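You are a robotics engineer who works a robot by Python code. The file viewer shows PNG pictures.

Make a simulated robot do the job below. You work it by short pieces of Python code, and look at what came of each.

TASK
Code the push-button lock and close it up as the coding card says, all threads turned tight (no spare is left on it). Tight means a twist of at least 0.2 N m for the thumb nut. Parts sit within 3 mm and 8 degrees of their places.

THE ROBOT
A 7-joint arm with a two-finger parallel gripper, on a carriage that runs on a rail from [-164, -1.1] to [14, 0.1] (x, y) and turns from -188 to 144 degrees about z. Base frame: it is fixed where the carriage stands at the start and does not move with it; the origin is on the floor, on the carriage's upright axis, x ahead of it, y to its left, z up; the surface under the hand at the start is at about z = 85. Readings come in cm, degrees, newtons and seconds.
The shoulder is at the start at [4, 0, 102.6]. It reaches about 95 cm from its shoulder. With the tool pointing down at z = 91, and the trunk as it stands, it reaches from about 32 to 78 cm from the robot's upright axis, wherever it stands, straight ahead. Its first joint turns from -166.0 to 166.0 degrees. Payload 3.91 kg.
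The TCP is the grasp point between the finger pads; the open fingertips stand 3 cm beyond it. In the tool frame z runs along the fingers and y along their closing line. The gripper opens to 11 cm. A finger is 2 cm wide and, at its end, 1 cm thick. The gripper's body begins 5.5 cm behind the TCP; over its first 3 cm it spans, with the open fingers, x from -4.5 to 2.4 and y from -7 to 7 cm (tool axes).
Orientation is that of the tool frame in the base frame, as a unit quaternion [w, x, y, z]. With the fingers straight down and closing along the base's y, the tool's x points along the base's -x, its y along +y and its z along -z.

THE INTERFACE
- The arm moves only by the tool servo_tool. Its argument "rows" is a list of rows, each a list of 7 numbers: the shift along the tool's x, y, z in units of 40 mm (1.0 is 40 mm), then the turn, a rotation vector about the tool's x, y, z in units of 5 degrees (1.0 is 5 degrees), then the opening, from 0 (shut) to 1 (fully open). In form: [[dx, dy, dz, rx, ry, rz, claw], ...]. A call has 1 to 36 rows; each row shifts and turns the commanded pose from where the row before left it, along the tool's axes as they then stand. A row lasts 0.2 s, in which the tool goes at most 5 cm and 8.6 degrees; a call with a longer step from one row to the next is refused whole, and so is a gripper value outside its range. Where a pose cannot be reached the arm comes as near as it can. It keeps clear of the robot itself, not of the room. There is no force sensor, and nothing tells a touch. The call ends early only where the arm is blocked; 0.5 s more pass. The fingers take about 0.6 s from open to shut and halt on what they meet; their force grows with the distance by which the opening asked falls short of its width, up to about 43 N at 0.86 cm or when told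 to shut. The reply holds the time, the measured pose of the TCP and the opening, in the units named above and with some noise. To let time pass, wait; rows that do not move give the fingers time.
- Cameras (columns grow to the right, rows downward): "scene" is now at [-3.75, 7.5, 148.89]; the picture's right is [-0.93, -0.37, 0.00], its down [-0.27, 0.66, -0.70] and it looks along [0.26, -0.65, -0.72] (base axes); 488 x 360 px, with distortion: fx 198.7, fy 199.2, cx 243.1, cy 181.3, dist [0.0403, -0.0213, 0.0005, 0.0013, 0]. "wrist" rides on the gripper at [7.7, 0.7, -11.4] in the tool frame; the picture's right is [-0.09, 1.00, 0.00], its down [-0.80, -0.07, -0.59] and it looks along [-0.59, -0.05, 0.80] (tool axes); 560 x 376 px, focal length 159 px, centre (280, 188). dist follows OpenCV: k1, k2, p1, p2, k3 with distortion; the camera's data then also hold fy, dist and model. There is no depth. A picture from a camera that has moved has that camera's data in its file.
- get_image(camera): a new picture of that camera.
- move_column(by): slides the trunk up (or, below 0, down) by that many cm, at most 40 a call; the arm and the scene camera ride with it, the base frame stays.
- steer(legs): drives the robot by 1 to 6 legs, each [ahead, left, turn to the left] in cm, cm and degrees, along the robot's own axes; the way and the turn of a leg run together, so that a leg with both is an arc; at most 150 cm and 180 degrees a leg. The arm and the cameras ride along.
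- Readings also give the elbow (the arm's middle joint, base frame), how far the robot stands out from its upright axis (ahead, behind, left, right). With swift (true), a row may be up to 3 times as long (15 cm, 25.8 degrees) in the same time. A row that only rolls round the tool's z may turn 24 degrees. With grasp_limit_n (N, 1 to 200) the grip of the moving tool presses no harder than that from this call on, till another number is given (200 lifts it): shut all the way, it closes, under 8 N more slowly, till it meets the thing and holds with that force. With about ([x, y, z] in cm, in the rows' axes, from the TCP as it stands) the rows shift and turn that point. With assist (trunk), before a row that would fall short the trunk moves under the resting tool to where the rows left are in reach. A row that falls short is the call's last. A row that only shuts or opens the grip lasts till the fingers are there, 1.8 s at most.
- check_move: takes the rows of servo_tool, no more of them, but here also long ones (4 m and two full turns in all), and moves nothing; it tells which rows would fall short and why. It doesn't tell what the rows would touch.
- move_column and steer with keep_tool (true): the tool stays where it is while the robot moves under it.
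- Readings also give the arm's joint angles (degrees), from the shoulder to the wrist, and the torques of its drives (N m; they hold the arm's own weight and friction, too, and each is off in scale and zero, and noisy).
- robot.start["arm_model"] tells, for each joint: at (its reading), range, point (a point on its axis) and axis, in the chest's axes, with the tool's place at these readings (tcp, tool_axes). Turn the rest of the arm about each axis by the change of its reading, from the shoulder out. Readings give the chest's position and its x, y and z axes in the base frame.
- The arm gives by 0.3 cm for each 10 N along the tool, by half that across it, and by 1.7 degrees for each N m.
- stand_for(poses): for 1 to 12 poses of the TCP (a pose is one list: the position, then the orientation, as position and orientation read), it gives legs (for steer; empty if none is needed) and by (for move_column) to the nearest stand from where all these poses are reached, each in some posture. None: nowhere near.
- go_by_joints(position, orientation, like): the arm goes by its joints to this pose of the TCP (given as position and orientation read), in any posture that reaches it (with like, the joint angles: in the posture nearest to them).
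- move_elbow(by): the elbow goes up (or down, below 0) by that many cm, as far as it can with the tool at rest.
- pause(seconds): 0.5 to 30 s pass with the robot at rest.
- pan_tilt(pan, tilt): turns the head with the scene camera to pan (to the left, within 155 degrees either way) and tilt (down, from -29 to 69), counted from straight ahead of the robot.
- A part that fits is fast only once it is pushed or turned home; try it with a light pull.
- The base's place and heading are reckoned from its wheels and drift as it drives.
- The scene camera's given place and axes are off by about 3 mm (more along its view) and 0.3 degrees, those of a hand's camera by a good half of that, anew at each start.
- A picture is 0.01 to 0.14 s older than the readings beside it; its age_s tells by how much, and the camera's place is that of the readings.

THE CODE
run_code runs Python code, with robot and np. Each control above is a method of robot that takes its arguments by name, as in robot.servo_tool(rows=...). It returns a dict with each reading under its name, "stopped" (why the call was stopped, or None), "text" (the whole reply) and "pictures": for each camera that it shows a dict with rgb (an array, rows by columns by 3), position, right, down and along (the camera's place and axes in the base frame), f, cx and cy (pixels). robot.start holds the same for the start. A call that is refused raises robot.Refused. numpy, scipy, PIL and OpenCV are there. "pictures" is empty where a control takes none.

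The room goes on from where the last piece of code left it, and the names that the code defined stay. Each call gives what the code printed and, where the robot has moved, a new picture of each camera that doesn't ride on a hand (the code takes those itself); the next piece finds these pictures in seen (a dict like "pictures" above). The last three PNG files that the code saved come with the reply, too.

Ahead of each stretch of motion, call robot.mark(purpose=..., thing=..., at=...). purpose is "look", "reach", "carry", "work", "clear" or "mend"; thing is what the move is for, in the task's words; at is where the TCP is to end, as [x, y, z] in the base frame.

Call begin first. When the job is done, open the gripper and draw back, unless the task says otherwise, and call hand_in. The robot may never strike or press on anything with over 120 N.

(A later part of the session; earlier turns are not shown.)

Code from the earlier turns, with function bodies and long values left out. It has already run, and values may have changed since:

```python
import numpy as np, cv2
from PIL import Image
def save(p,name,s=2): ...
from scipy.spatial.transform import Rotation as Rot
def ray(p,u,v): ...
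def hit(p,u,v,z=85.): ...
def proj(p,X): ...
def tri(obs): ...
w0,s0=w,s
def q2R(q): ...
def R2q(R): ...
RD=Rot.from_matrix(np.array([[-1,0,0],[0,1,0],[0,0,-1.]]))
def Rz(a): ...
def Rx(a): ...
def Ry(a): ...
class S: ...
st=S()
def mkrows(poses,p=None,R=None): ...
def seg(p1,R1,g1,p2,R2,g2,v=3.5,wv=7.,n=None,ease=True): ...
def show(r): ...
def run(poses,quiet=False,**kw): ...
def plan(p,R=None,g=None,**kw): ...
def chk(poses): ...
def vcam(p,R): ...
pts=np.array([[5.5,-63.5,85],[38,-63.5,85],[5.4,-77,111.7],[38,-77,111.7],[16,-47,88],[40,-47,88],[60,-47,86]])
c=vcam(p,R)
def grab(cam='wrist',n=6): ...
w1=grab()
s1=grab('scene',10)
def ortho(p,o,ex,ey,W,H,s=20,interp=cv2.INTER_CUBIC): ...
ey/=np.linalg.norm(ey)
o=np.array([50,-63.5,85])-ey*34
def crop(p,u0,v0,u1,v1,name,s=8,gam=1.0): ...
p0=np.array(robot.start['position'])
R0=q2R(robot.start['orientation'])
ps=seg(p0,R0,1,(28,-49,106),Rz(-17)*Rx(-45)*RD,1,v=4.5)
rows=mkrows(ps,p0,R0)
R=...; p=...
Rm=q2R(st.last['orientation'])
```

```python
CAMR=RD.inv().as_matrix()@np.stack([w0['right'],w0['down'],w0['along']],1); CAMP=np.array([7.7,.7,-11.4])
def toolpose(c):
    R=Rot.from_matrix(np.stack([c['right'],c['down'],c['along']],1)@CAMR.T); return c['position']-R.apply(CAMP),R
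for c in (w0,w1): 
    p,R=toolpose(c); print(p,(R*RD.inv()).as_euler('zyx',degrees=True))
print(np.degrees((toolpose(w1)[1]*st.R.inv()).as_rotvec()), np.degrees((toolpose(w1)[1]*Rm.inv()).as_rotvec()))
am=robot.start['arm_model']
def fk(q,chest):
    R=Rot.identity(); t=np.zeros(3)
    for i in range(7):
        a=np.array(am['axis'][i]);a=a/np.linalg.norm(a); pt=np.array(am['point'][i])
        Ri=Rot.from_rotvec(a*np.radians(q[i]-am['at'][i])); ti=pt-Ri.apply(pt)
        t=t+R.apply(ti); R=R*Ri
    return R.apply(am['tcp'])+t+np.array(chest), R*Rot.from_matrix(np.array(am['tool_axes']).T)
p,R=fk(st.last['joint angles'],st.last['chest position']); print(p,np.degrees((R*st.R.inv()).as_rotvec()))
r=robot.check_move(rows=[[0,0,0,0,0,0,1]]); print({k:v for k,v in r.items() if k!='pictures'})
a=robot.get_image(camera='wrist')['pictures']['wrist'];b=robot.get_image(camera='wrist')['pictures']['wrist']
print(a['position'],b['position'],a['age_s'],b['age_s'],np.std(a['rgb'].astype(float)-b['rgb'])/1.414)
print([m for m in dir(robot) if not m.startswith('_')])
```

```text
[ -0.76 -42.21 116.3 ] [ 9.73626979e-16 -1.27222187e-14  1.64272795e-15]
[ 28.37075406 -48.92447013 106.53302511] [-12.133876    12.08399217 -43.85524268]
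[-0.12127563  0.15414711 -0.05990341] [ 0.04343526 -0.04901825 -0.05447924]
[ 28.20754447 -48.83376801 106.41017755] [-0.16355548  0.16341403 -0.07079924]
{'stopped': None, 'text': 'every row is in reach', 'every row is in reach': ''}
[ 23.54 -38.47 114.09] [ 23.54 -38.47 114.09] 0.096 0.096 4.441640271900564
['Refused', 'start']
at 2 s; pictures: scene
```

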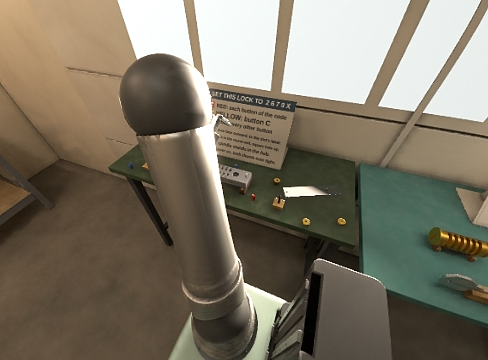

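```python
qd=R2q(RD)
for P in ([73,-54,89],[72,-39,89],[56,-37,89]):
    try: print(P,robot.stand_for(poses=[[*P,*qd],[-22,-44,89,*qd],[25,-39,89,*qd]])['text'])
    except Exception as e: print(e)
robot.mark(purpose='reach',thing='tumblers',at=[41.5,-48.9,106.5])
r=robot.steer(legs=[[13.2,0,0]]); print(r['text']); st.last=r
w2=grab(n=10); save(w2,'w2.png',3); print(toolpose(w2)[0])
```

```text
[73, -54, 89] legs: None
by: None
[72, -39, 89] legs: [[14.41, 0.1, 0.0]]
by: 0.0
[56, -37, 89] legs: [[6.82, 0.05, 0.0]]
by: 0.0
clock: 3.9
position: [42.12, -48.8, 106.51]
orientation: [-0.058, 0.137, 0.913, -0.38]
gripper_width: 11.0
joint angles: [50.9, 14.8, 0.1, 109.9, -58.9, 43.5, 6.8]
joint torques: [-0.57, -13.74, -0.54, -9.6, -0.64, 0.21, -0.09]
elbow: [26.24, -10.52, 138.43]
trunk travel left (down, up): [-47.1, 11.9]
robot x, y, heading: [14.04, -0.12, -0.3]
stands out: [37.5, 199.0, 22.0, 55.6]
chest position: [13.99, 0.1, 102.6]
chest axes: [[1.0, -0.0014, -0.0001], [0.0014, 1.0, 0.0], [0.0001, 0.0, 1.0]]
head pan, tilt: [-68.2, 45.7]
[ 42.05904125 -48.67982908 106.5479588 ]
at 4 s; pictures: scene, w2.png
```

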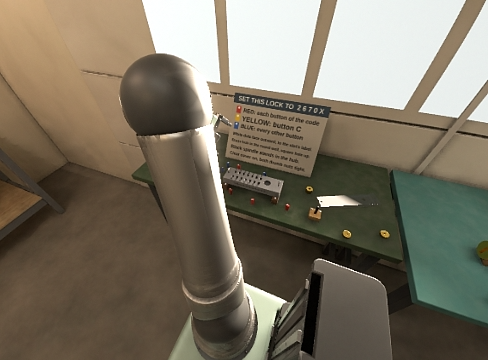

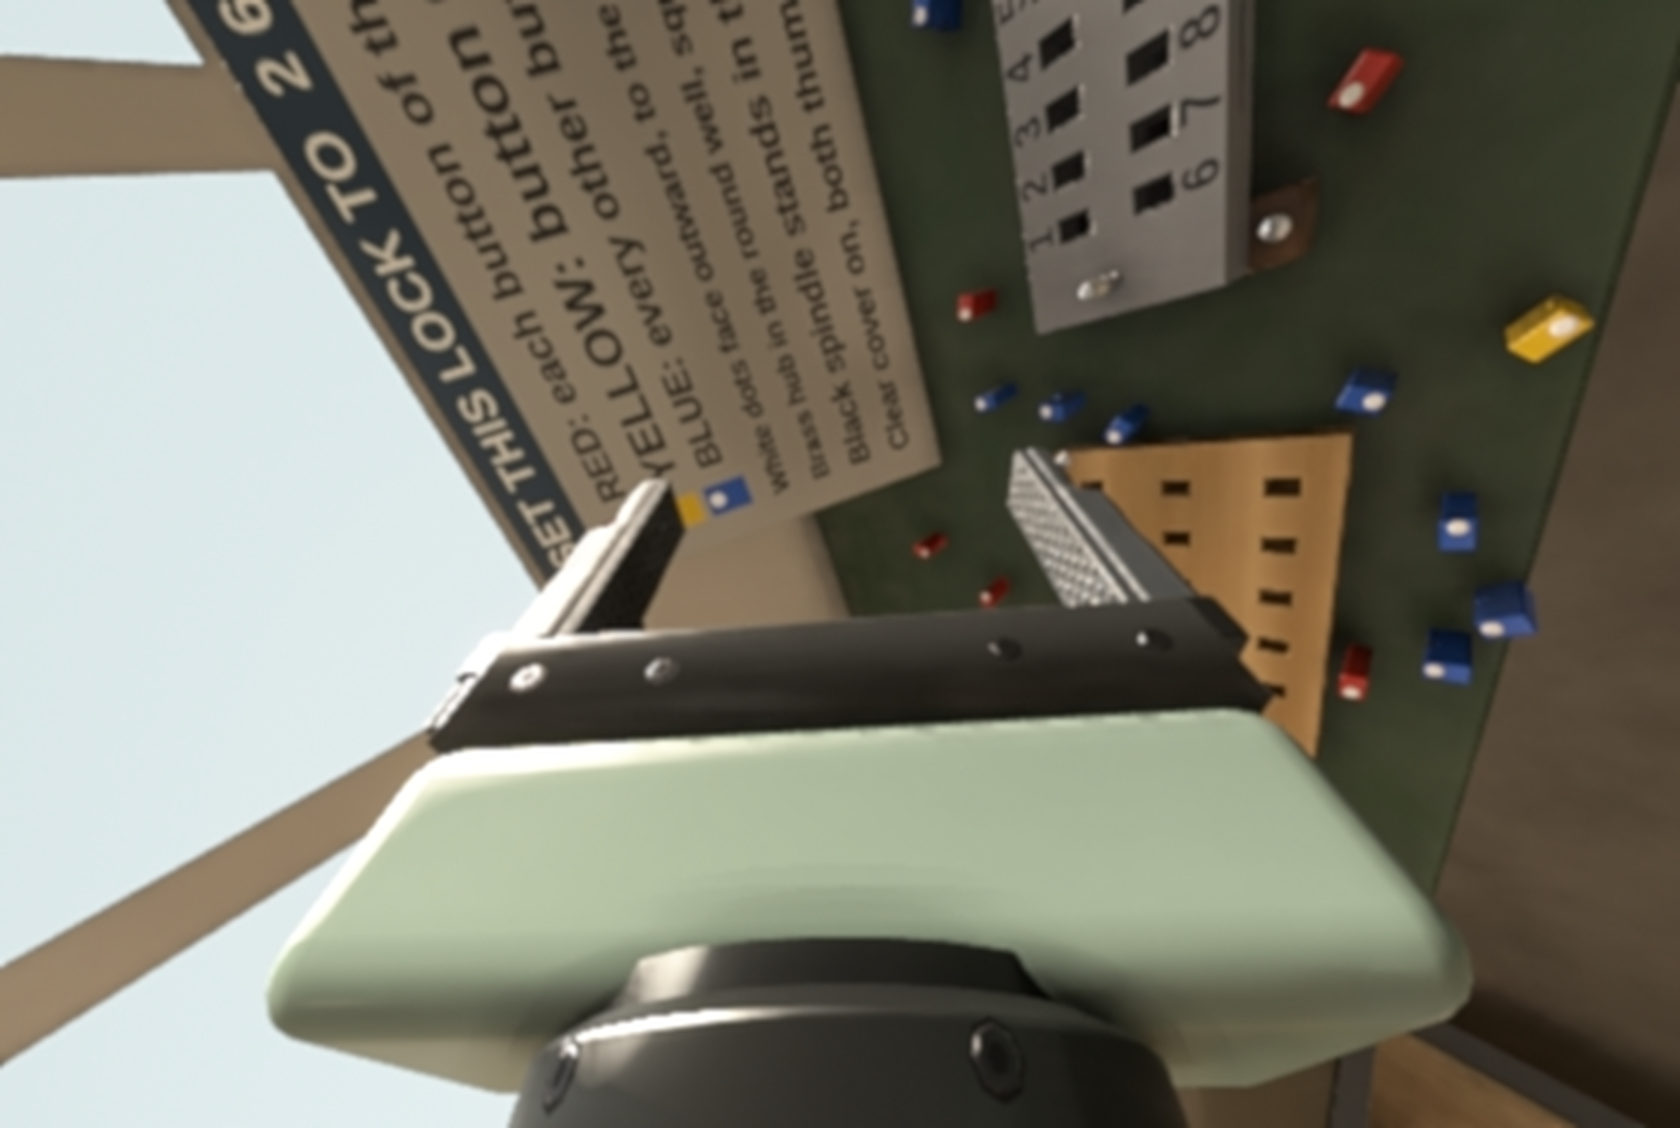

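```python
def cen(p,u,v,rad=4,mode='white',it=3):
    a=p['f32']
    for _ in range(it):
        u0,v0=int(round(u)),int(round(v)); 
        ys,xs=np.mgrid[max(v0-rad,0):v0+rad+1,u0-rad:u0+rad+1]; b=a[ys,xs]
        g=b.min(2) if mode=='white' else -b.mean(2)
        lo=np.percentile(g,30); wgt=np.clip((g-lo)/(g.max()-lo)-0.45,0,None)*(np.hypot(xs-u,ys-v)<=rad+.5)
        u,v=(wgt*xs).sum()/wgt.sum(),(wgt*ys).sum()/wgt.sum()
    return u,v
f=lambda x:(x-1)/3
pairs={'R3':((1310,497),(1351,94)),'R4':((1003,527),(965,311)),'B2':((1016,592),(982,404)),'B5':((1331,687),(1373,401)),'Y':((1463,683),(1563,326)),'B6':((1397,785),(1458,527)),'B7':((1425,857),(1491,628)),'B1':((975,330),(919,15))}
for k,(a,b) in pairs.items():
    A=cen(w1,f(a[0]),f(a[1]));B=cen(w2,f(b[0]),f(b[1])); X,e=tri([(w1,*A),(w2,*B)]);print(k,X.round(2),e)
for k,(a,b) in {'8':((1161,461),(1148,62)),'7':((1162,500),(1151,130)),'6':((1164,538),(1153,193)),'3':((1094,463),(1063,108)),'4':((1090,425),(1058,44))}.items():
    A=cen(w1,f(a[0]),f(a[1]),7,'dark');B=cen(w2,f(b[0]),f(b[1]),10,'dark'); X,e=tri([(w1,*A),(w2,*B)]);print(k,X.round(2),e)
Image.fromarray(ortho(w2,[70,-66,87.5],[-1,0,0],[0,1,0],45,34,32)).save('c.png')
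crop(w2,400,0,550,130,'a.png',9,0.8);crop(w2,430,130,540,250,'b.png',9,0.8)
```

```text
R3 [ 34.76 -41.09  87.96] [array([ 1.18, -0.03]), array([-1.67,  0.7 ])]
R4 [ 37.25 -56.04  87.97] [array([ 0.36, -0.08]), array([-0.43,  0.14])]
B2 [ 42.39 -56.08  87.91] [array([ 0.39, -0.07]), array([-0.46,  0.12])]
B5 [ 44.5  -39.69  87.94] [array([1.  , 0.18]), array([-1.36,  0.14])]
Y [ 42.77 -36.04  87.98] [array([1.28, 0.27]), array([-1.94,  0.26])]
B6 [ 49.49 -37.12  87.97] [array([1.  , 0.31]), array([-1.38, -0.07])]
B7 [ 53.67 -35.76  87.94] [array([0.9 , 0.36]), array([-1.25, -0.2 ])]
B1 [ 24.62 -55.52  88.12] [array([ 0.55, -0.17]), array([-0.67,  0.38])]
8 [ 31.65 -45.64  90.9 ] [array([ 1.03, -0.13]), array([-1.37,  0.72])]
7 [ 33.56 -45.61  90.92] [array([ 1.07, -0.1 ]), array([-1.42,  0.64])]
6 [ 35.45 -45.6   90.92] [array([ 1.12, -0.06]), array([-1.46,  0.56])]
3 [ 31.65 -48.43  90.95] [array([ 0.74, -0.13]), array([-0.94,  0.46])]
4 [ 29.74 -48.45  90.9 ] [array([ 0.86, -0.17]), array([-1.1 ,  0.61])]
at 4 s; pictures: c.png, a.png, b.png
```

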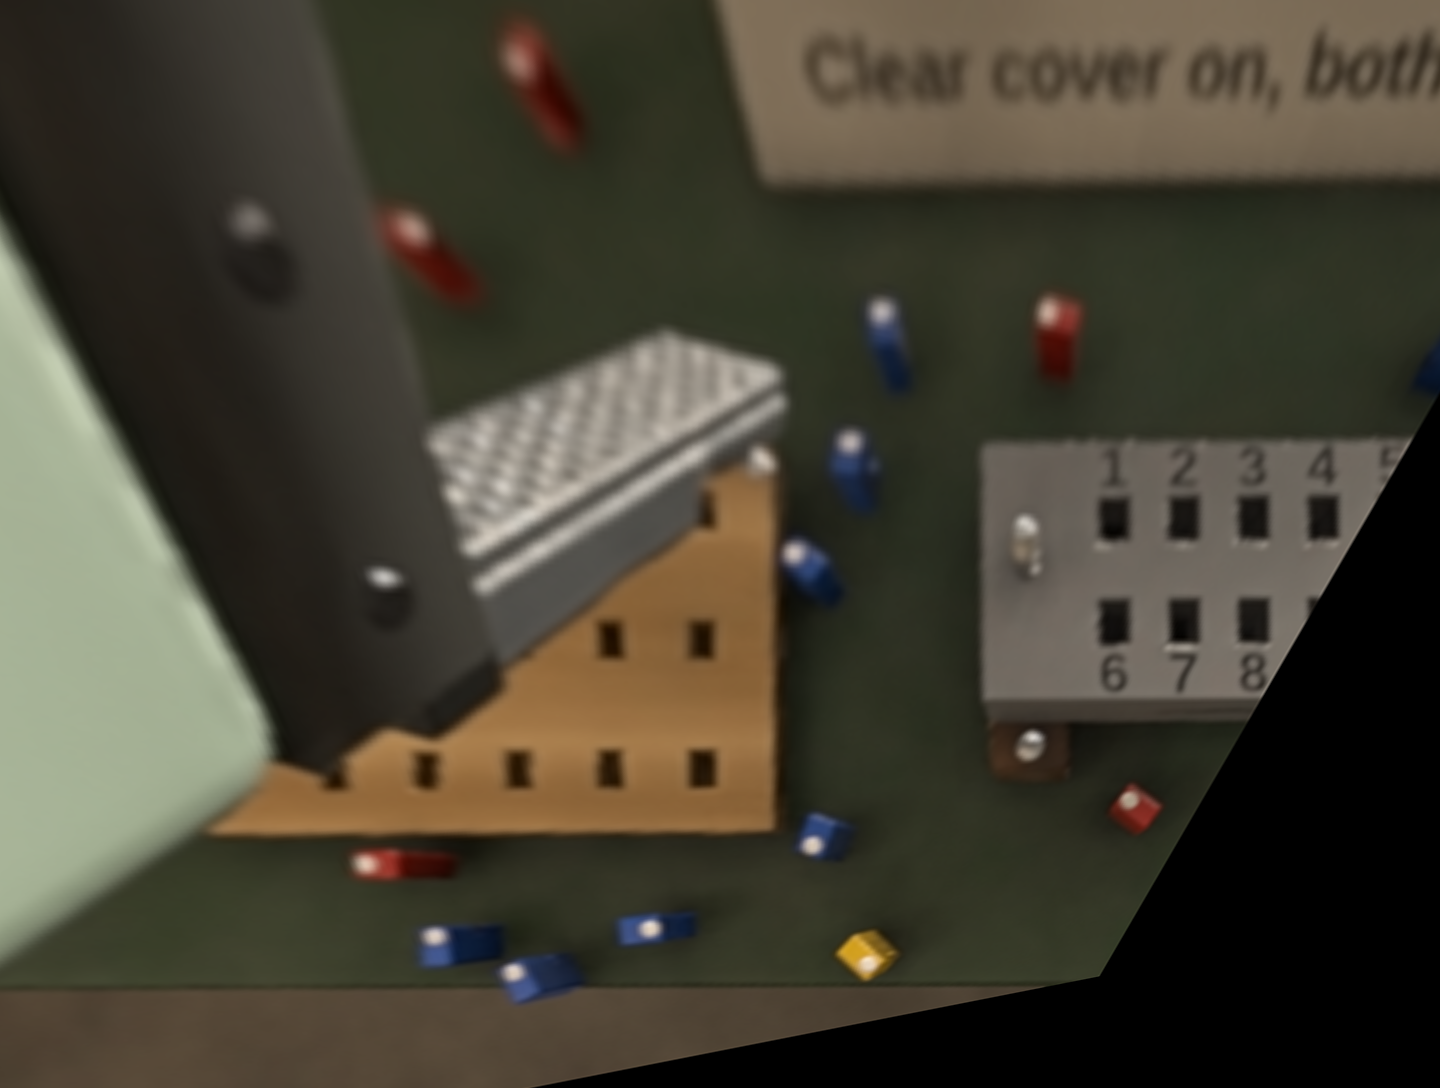

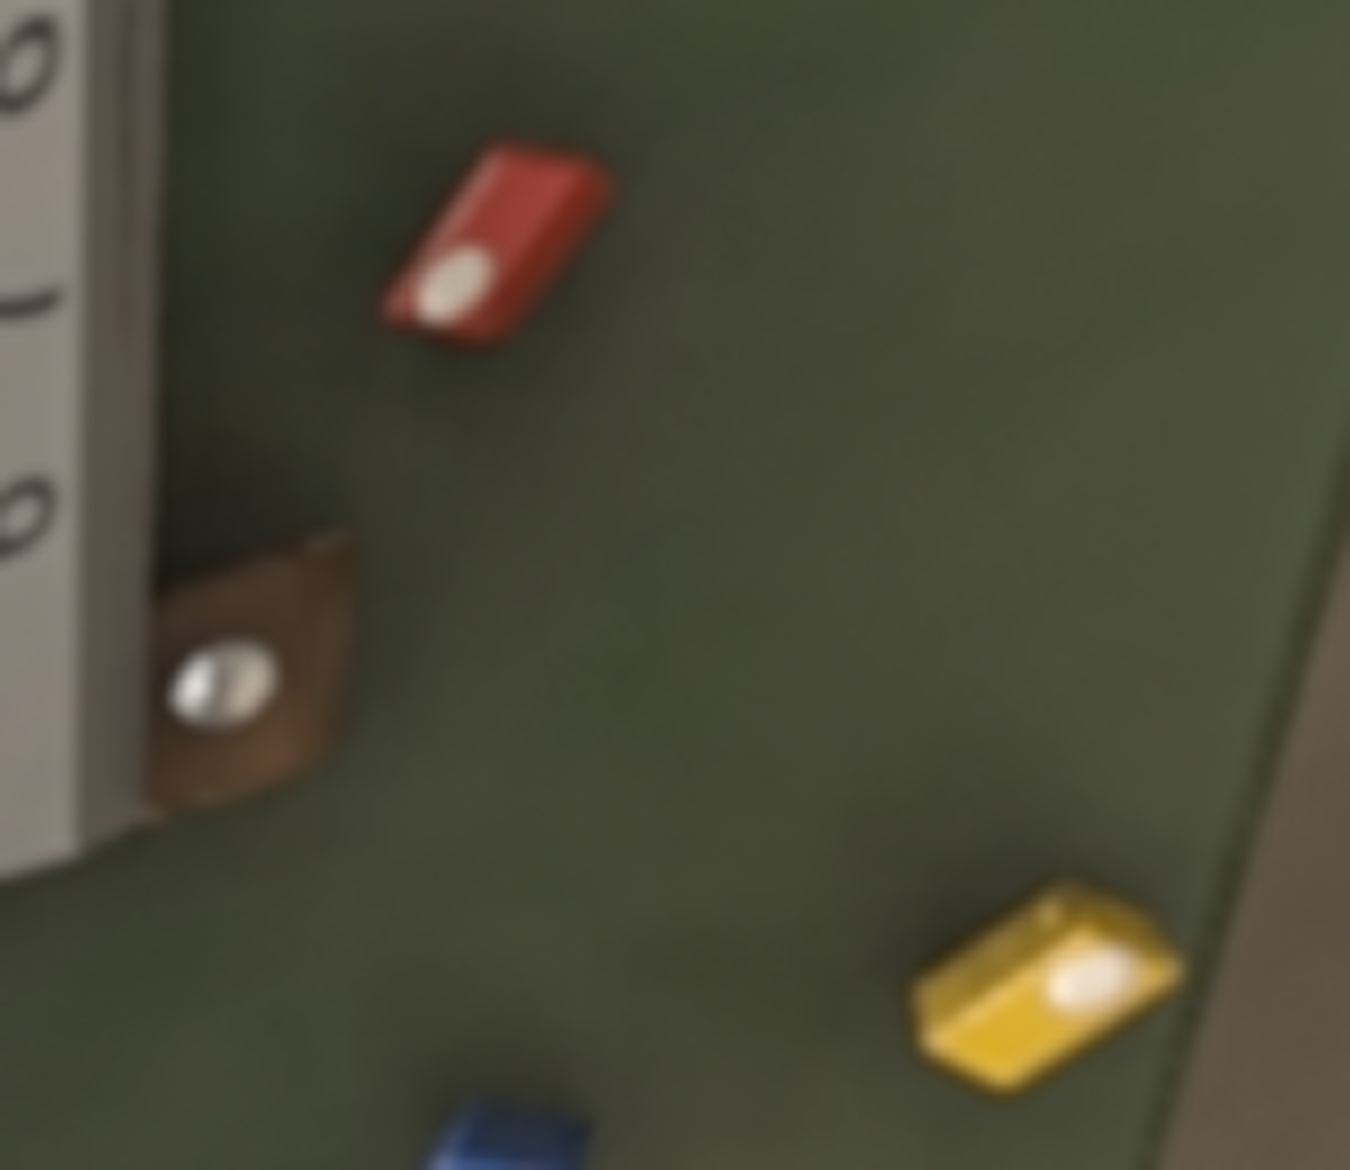

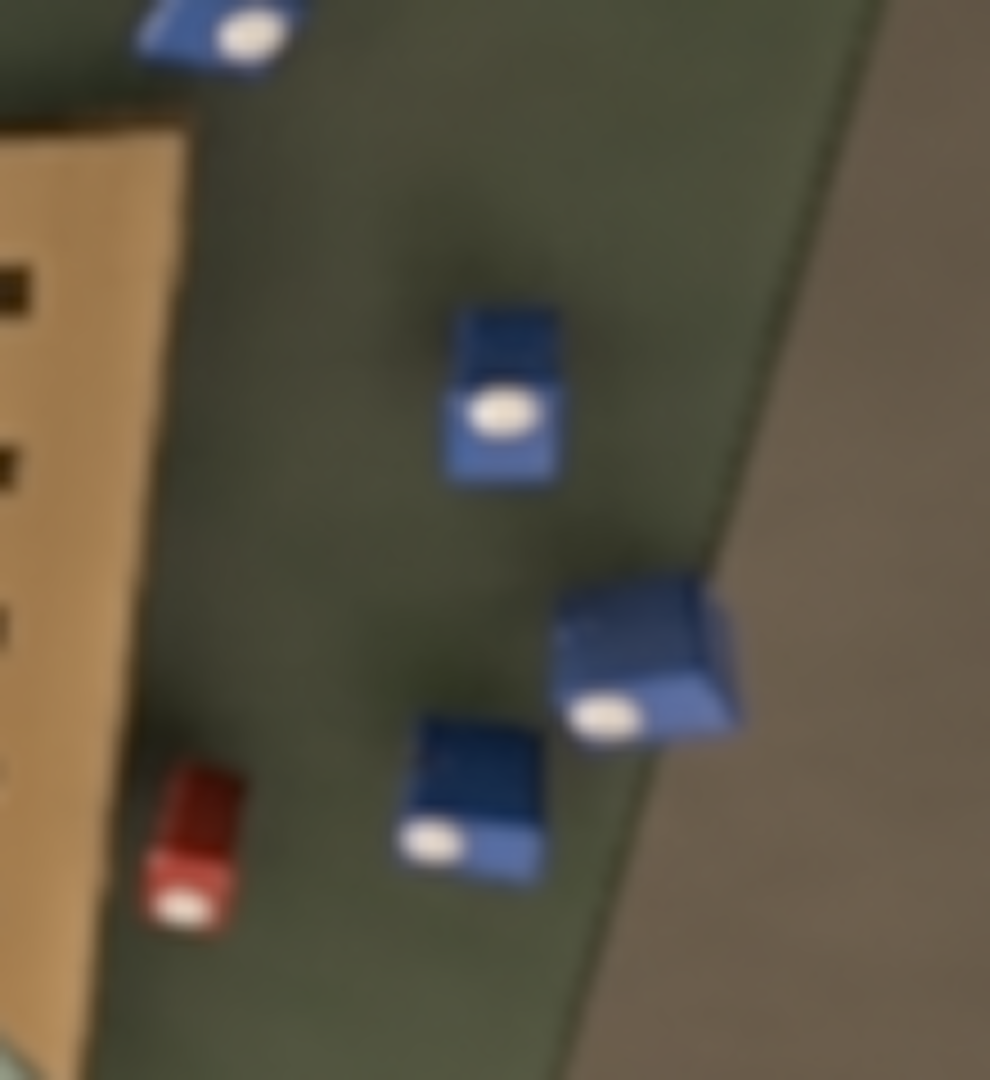

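```python
from scipy.optimize import least_squares
from scipy.ndimage import gaussian_filter
SS=3
def polycov(P,U,V):
    P=np.asarray(P); ar=np.sum(P[:,0]*np.roll(P[:,1],-1)-P[:,1]*np.roll(P[:,0],-1)); sg=1 if ar>0 else -1
    c=np.ones_like(U)
    for i in range(len(P)):
        a,b=P[i],P[(i+1)%len(P)]; e=b-a; n=np.hypot(*e)+1e-9
        d=sg*(e[0]*(V-a[1])-e[1]*(U-a[0]))/n
        c=c*np.clip(d*SS*0.7+.5,0,1)
    return c
def down(a,sig):
    a=gaussian_filter(a,sig*SS,mode='nearest'); return a[SS//2::SS,SS//2::SS]
def grid(u0,v0,u1,v1):
    us=(np.arange((u1-u0)*SS)-SS//2)/SS+u0; vs=(np.arange((v1-v0)*SS)-SS//2)/SS+v0
    return np.meshgrid(us,vs)
TD=dict(L=1.2,W=0.8,H=2.8,do=0.27,dr=0.28,sig=0.8)
def tcorners(q):
    R=Rz(q['yaw'])*Rx(q.get('rx',0))*Ry(q.get('ry',0)); c=np.array([q['x'],q['y'],q['z']])
    b=np.array([[1,1],[-1,1],[-1,-1],[1,-1]])*[q['L']/2,q['W']/2]
    top=c+R.apply(np.c_[b,np.zeros(4)]); bot=c+R.apply(np.c_[b,-q['H']*np.ones(4)])
    t=np.linspace(0,2*np.pi,12,endpoint=False); dot=c+R.apply(np.c_[q['do']+q['dr']*np.cos(t),q['dr']*np.sin(t),0*t])
    return top,bot,dot,c,R
def tbasis(p,q,box):
    U,V=grid(*box); top,bot,dot,c,R=tcorners(q); T,B,D=proj(p,top),proj(p,bot),proj(p,dot)
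    ct=polycov(T,U,V); cd=polycov(D,U,V); sil=polycov(cv2.convexHull(np.r_[T,B].astype(np.float32))[:,0].astype(float),U,V) if False else None
    from scipy.spatial import ConvexHull
    A=np.r_[T,B]; sil=polycov(A[ConvexHull(A).vertices],U,V)
    L=[ct*(1-cd),cd*ct]; sides=[]
    ax=B.mean(0)-T.mean(0); tt=((U-T.mean(0)[0])*ax[0]+(V-T.mean(0)[1])*ax[1])/(ax@ax+4)
    for i in range(4):
        j=(i+1)%4; m=(top[i]+top[j])/2
        if (m-c)@(p['position']-m)>0: sides.append(polycov([T[i],T[j],B[j],B[i]],U,V)+1e-9)
    rest=np.clip(sil-ct,0,1)
    for s_ in sides: f_=s_/sum(sides)*rest; L+=[f_,f_*tt]
    bg=1-sil; un=(U-U.mean())/10; vn=(V-V.mean())/10; bc=B.mean(0); sc=np.linalg.norm(T[0]-T[2])
    L+=[bg,bg*un,bg*vn,bg*np.exp(-((U-bc[0])**2+(V-bc[1])**2)/(2*(0.7*sc)**2))]
    return np.stack([down(l,q['sig']) for l in L],-1),down(sil,q['sig'])
def tbox(p,q,m=4):
    top,bot,*_=tcorners(q);A=proj(p,np.r_[top,bot]); H_,W_=p['rgb'].shape[:2]
    return (max(int(A[:,0].min())-m,0),max(int(A[:,1].min())-m,0),min(int(A[:,0].max())+m+2,W_),min(int(A[:,1].max())+m+2,H_))
def tres(p,q,box,wt,img=False):
    A,sil=tbasis(p,q,box); I=p['f32'][box[1]:box[3],box[0]:box[2]]
    Aw=(A*wt[...,None]).reshape(-1,A.shape[-1]); Iw=(I*wt[...,None]).reshape(-1,3)
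    co=np.linalg.solve(Aw.T@Aw+1e-3*np.eye(Aw.shape[1]),Aw.T@Iw)
    if img: return I,A@co
    return (Aw@co-Iw).ravel()
STEP=dict(x=.02,y=.02,z=.02,yaw=1.,L=.02,W=.02,H=.04,do=.02,dr=.01,sig=.05,rx=.5,ry=.5)
def tfit(pics,q,free=('x','y','yaw'),rounds=2,maskf=None):
    q={**TD,**q}
    for k in free: q.setdefault(k,0.)
    for it in range(rounds):
        boxes=[tbox(p,q) for p in pics]; wts=[]
        for p,b in zip(pics,boxes):
            sil=tbasis(p,q,b)[1]; wt=cv2.dilate((sil>.3).astype(np.uint8),np.ones((5,5),np.uint8)).astype(float)
            if maskf is not None: wt=wt*maskf(p)[b[1]:b[3],b[0]:b[2]]
            wts.append(wt)
        q0=dict(q)
        def mk(x): return {**q0,**{k:q0[k]+(v-1)*STEP[k]*10 for k,v in zip(free,x)}}
        sol=least_squares(lambda x:np.concatenate([tres(p,mk(x),b,w_) for p,b,w_ in zip(pics,boxes,wts)]),np.ones(len(free)),diff_step=.03,loss='soft_l1',f_scale=8,max_nfev=20,xtol=1e-3)
        q=mk(sol.x)
    q['rms']=np.sqrt((sol.fun**2).sum()/sum(w_.sum()*3 for w_ in wts)); return q
def tview(p,q,s=10):
    b=tbox(p,q); sil=tbasis(p,q,b)[1]; wt=cv2.dilate((sil>.3).astype(np.uint8),np.ones((5,5),np.uint8)).astype(float)
    I,M=tres(p,q,b,wt,True); up=lambda a:np.ascontiguousarray((255*(np.clip(cv2.resize(a.astype(np.float32),None,fx=s,fy=s,interpolation=cv2.INTER_CUBIC),0,255)/255)**.8).astype(np.uint8))
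    I,M=up(I),up(M); top,bot,dot,*_=tcorners(q)
    for P in(top,bot,dot):
        for pt in ((proj(p,P)-b[:2]+.5)*s): cv2.circle(I,tuple(int(x) for x in pt),1,(0,255,0),-1)
    return np.hstack([I,M])
def sheet(ims,name,W=1600):
    x=y=h=0; out=np.zeros((4000,W,3),np.uint8)
    for a in ims:
        a=a[:,:W]
        if x+a.shape[1]>W: x=0;y+=h+4;h=0
        out[y:y+a.shape[0],x:x+a.shape[1]]=a; x+=a.shape[1]+4; h=max(h,a.shape[0])
    Image.fromarray(out[:y+h]).save(name)
def pq(q,ks=('x','y','z','yaw','L','W','H','do','dr','sig','rx','ry','rms')): return ' '.join(f'{k}={q[k]:.2f}' for k in ks if k in q)
import time
def o2(u,v): # ortho w2 pixel -> top plane
    return hit(w2,*proj(w2,[70-u/32,-66+v/32,87.5])[0],87.95)
init=dict(R3=(1135,808,-50),R4=(1058,315,-20),R5=(522,50,100),R6=(402,226,120),R7=(375,864,0),Y=(868,957,125),B2=(884,320,-85),B3=(850,452,-85),B4=(802,560,-55),B5=(815,836,70),B6=(642,929,180),B7=(517,982,-70),B8=(434,946,-90))
T={};ims=[];t0=time.time()
for k,(u,v,a) in init.items():
    X=o2(u,v); fr=('x','y','yaw')+(('L','W','H','do','dr','sig') if k in('R3','Y','B5','B6','B8','R7') else ())
    T[k]=tfit([w2],dict(x=X[0],y=X[1],z=87.95,yaw=a),fr); print(k,pq(T[k])); ims.append(tview(w2,T[k],7))
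sheet(ims,'a.png'); print(time.time()-t0)
```

```text
R3 x=34.50 y=-40.79 z=87.95 yaw=-35.38 L=1.24 W=0.87 H=2.49 do=0.31 dr=0.28 sig=1.02 rms=4.57
R4 x=36.98 y=-55.91 z=87.95 yaw=-8.60 L=1.20 W=0.80 H=2.80 do=0.27 dr=0.28 sig=0.80 rms=3.99
R5 x=53.45 y=-63.82 z=87.95 yaw=77.01 L=1.20 W=0.80 H=2.80 do=0.27 dr=0.28 sig=0.80 rms=3.54
R6 x=56.90 y=-58.56 z=87.95 yaw=131.39 L=1.20 W=0.80 H=2.80 do=0.27 dr=0.28 sig=0.80 rms=6.53
R7 x=57.87 y=-39.01 z=87.95 yaw=1.65 L=1.30 W=0.84 H=2.61 do=0.36 dr=0.28 sig=1.02 rms=4.05
Y x=43.02 y=-36.15 z=87.95 yaw=137.87 L=1.23 W=0.86 H=2.59 do=0.32 dr=0.27 sig=1.00 rms=6.57
B2 x=42.36 y=-55.72 z=87.95 yaw=-87.03 L=1.20 W=0.80 H=2.80 do=0.27 dr=0.28 sig=0.80 rms=2.97
B3 x=43.41 y=-51.70 z=87.95 yaw=-104.62 L=1.20 W=0.80 H=2.80 do=0.27 dr=0.28 sig=0.80 rms=4.02
B4 x=44.81 y=-48.43 z=87.95 yaw=-28.30 L=1.20 W=0.80 H=2.80 do=0.27 dr=0.28 sig=0.80 rms=11.87
B5 x=44.40 y=-39.86 z=87.95 yaw=69.74 L=1.18 W=0.82 H=3.15 do=0.31 dr=0.28 sig=1.00 rms=3.64
B6 x=49.80 y=-36.99 z=87.95 yaw=186.09 L=1.24 W=0.83 H=2.57 do=0.32 dr=0.27 sig=1.03 rms=4.24
B7 x=53.55 y=-35.42 z=87.95 yaw=-63.21 L=1.20 W=0.80 H=2.80 do=0.27 dr=0.28 sig=0.80 rms=5.35
B8 x=56.08 y=-36.45 z=87.95 yaw=-87.89 L=1.16 W=0.81 H=2.66 do=0.35 dr=0.29 sig=0.98 rms=3.87
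7.9654176235198975
at 4 s; pictures: a.png
```

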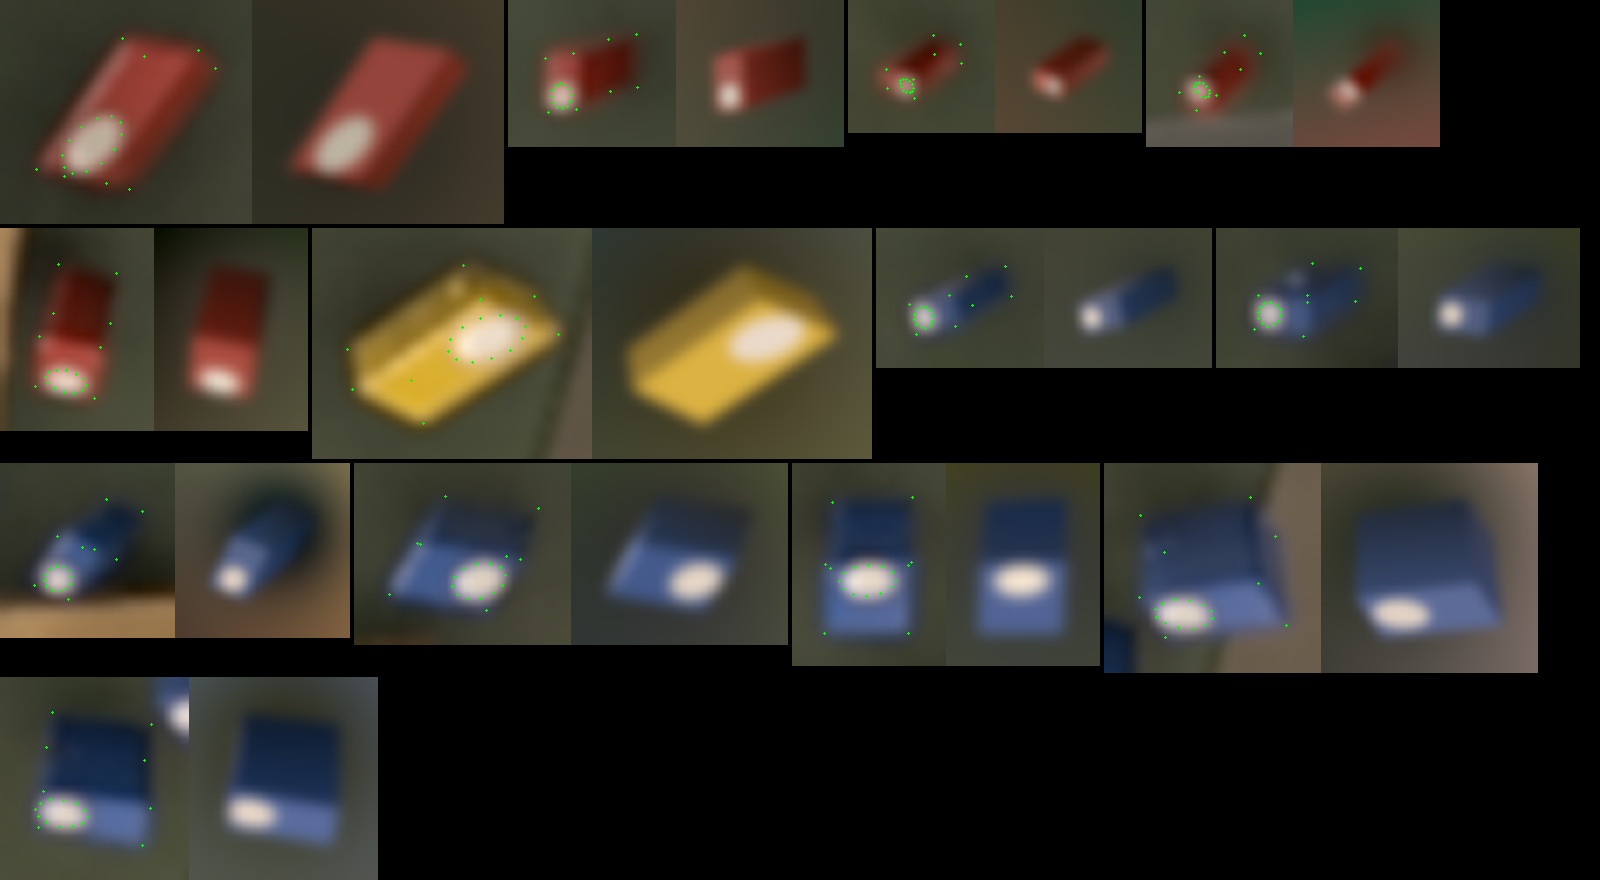

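```python
TD.update(H=2.6,do=.32,dr=.275,sig=1.0)
def RY(a): return Rz(a)*RD
st.p=np.array([42.1,-48.75,106.5]); st.R=toolpose(w2)[1]
LOG=[]
def snap(tag='',n=12):
    c=grab(n=n); c['cmd']=(st.p.copy(),st.R,st.g); c['read']={k:st.last.get(k) for k in('position','orientation','gripper_width','joint angles','joint torques','chest position')}; c['tag']=tag; LOG.append(c)
    p,R=toolpose(c); pf,Rf=fk(st.last['joint angles'],[14,0.1,102.55])
    print(f'[{len(LOG)-1}]{tag} cam-cmd',(p-st.p).round(2),np.degrees((R*st.R.inv()).as_rotvec()).round(2),'fk-cmd',(pf-st.p).round(2))
    return c
robot.mark(purpose='reach',thing='red tumbler',at=[37,-55.9,89.6])
run(plan((37.0,-55.9,95.5),RY(-8.6),0.22))
w3=snap('hoverR4'); save(w3,'a.png',3)
```

```text
pos [37.04, -55.81, 95.45] rpy [-8.6 -0.3 -0.1] w 2.39 stop None t 6.2
 q [81.2, 38.0, 15.5, 82.7, -10.6, 60.6, -55.2] tau [-1.03, -20.17, 0.47, -8.81, -0.17, 0.08, 0.06]
 err [ 0.04  0.09 -0.05] [-0.14 -0.33 -0.  ]
[0]hoverR4 cam-cmd [0.1  0.05 0.02] [-0.1  -0.21 -0.07] fk-cmd [ 0.29  0.13 -0.1 ]
at 6 s; pictures: scene, a.png
```

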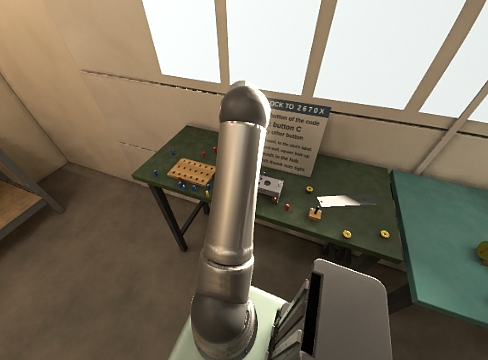

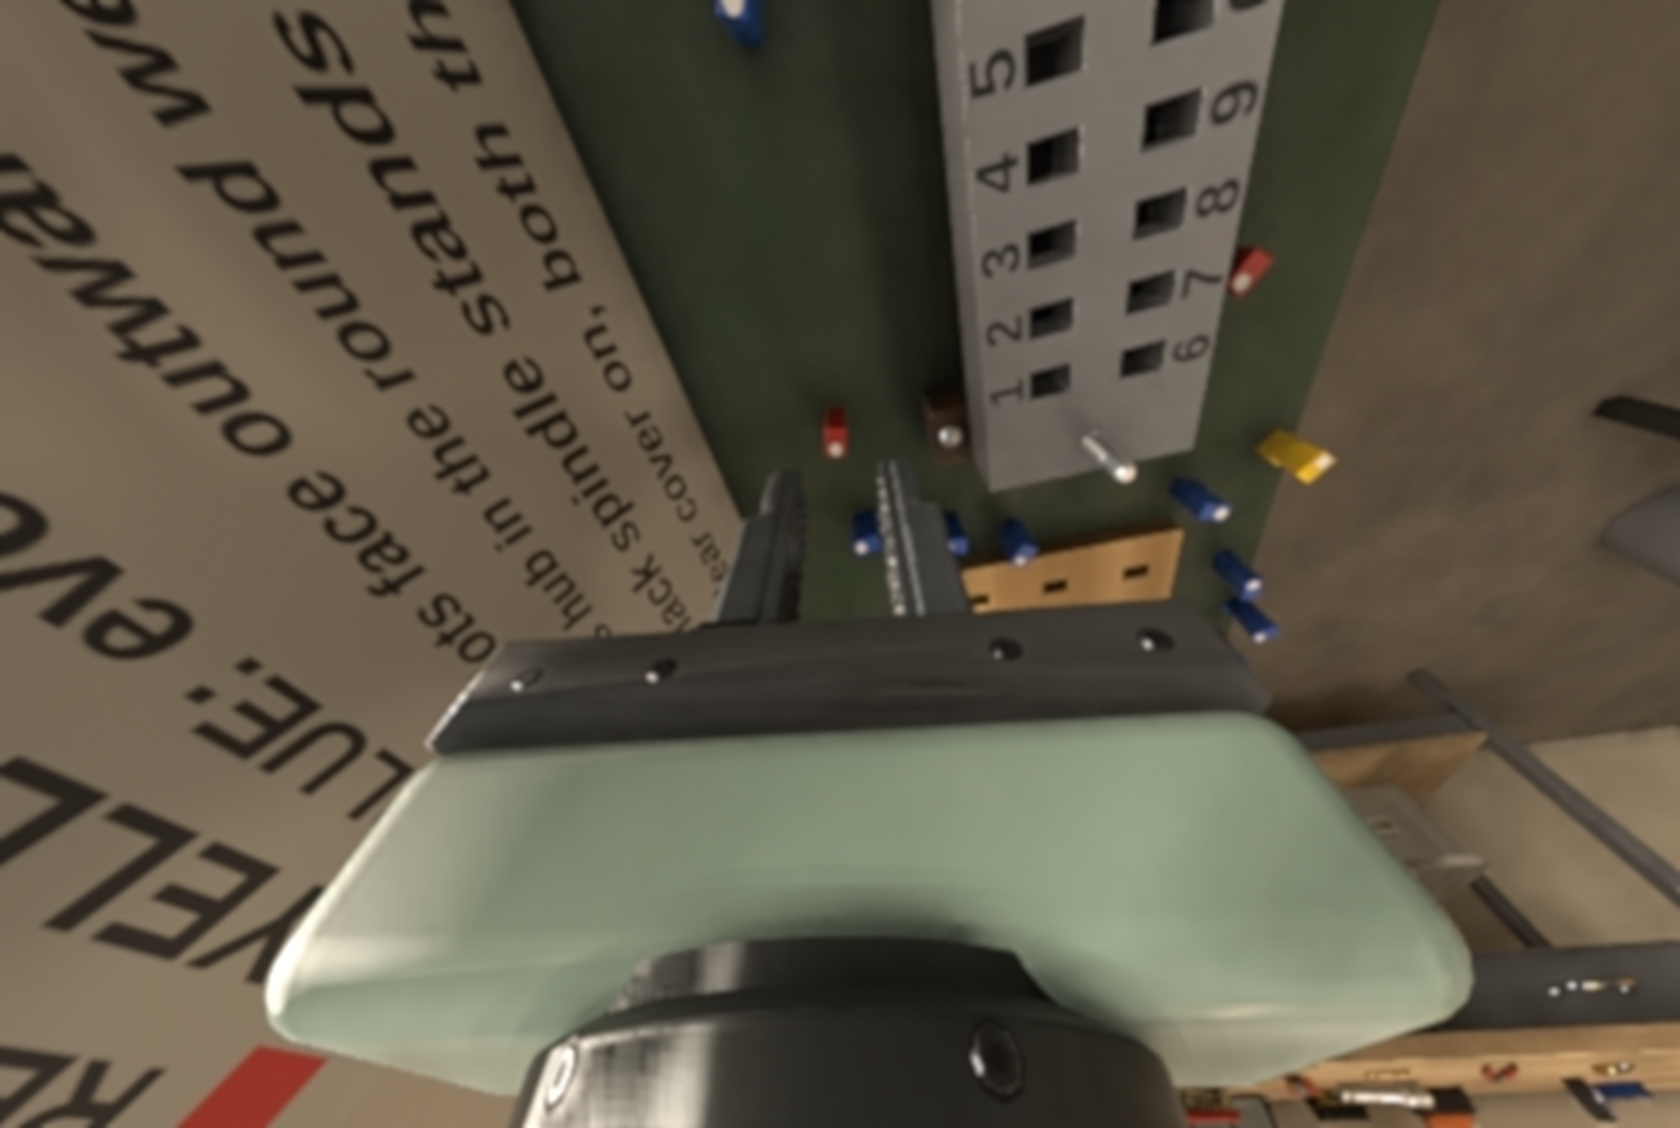

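```python
def lin(p):
    o=dict(p); o['f32']=(255*(p['f32']/255)**2.2*1.5).astype(np.float32); return o
for k in('R4','Y','B4','B5'):
    q=tfit([w3],T[k],('x','y','yaw')); print(k,pq(q))
q=tfit([w3],T['R4'],('x','y','yaw','L','W','H','do','dr','sig')); print(pq(q))
q=tfit([lin(w3)],T['R4'],('x','y','yaw','L','W','H','do','dr','sig')); print('lin',pq(q))
for k in('R3','Y','B5','B6'):
    print('lin',k,pq(tfit([lin(w2)],T[k],('x','y','yaw','L','W','H','do','dr','sig'))))
def cropm(p,u0,v0,u1,v1,name,s=8,gam=.7,pts=(),col=(0,255,0),ret=False):
    a=cv2.resize(p['f32'][v0:v1,u0:u1],None,fx=s,fy=s,interpolation=cv2.INTER_CUBIC); a=np.ascontiguousarray((255*(np.clip(a,0,255)/255)**gam).astype(np.uint8))
    if len(pts):
        for pt in (proj(p,pts)-[u0,v0]+.5)*s: cv2.circle(a,tuple(int(round(x)) for x in pt),2,col,-1)
    if ret: return a
    Image.fromarray(a).save(name)
p,R=toolpose(w3)
fp=[p+R.apply([sx,sy*y,z]) for sx in(1,-1) for sy in(1,-1) for y in(1.2,2.2) for z in(3,0,-3)]
cropm(w3,225,125,345,215,'a.png',12,.6,fp)
Image.fromarray(ortho(w3,[41,-52,90.9],[-1,0,0],[0,1,0],16,10,100)).save('b.png')
cropm(w3,320,0,430,170,'c.png',8,.6)
```

```text
R4 x=37.08 y=-56.10 z=87.95 yaw=-11.10 L=1.20 W=0.80 H=2.80 do=0.27 dr=0.28 sig=0.80 rms=4.17
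Y x=43.02 y=-36.32 z=87.95 yaw=137.65 L=1.23 W=0.86 H=2.59 do=0.32 dr=0.27 sig=1.00 rms=6.04
B4 x=44.81 y=-48.58 z=87.95 yaw=-33.15 L=1.20 W=0.80 H=2.80 do=0.27 dr=0.28 sig=0.80 rms=14.88
B5 x=44.41 y=-40.01 z=87.95 yaw=67.44 L=1.18 W=0.82 H=3.15 do=0.31 dr=0.28 sig=1.00 rms=4.16
x=37.01 y=-56.08 z=87.95 yaw=-10.68 L=1.29 W=1.00 H=2.71 do=0.35 dr=0.29 sig=1.08 rms=3.33
lin x=37.00 y=-56.08 z=87.95 yaw=-11.45 L=1.20 W=0.80 H=2.73 do=0.36 dr=0.23 sig=0.98 rms=2.17
lin R3 x=34.50 y=-40.78 z=87.95 yaw=-36.16 L=1.16 W=0.81 H=2.15 do=0.33 dr=0.25 sig=0.82 rms=3.67
lin Y x=43.01 y=-36.16 z=87.95 yaw=137.32 L=1.18 W=0.82 H=2.46 do=0.31 dr=0.24 sig=0.90 rms=7.78
lin B5 x=44.39 y=-39.87 z=87.95 yaw=69.80 L=1.12 W=0.74 H=2.71 do=0.31 dr=0.25 sig=0.86 rms=3.16
lin B6 x=49.79 y=-36.99 z=87.95 yaw=186.38 L=1.17 W=0.78 H=2.53 do=0.31 dr=0.24 sig=0.89 rms=4.02
at 6 s; pictures: a.png, b.png, c.png
```

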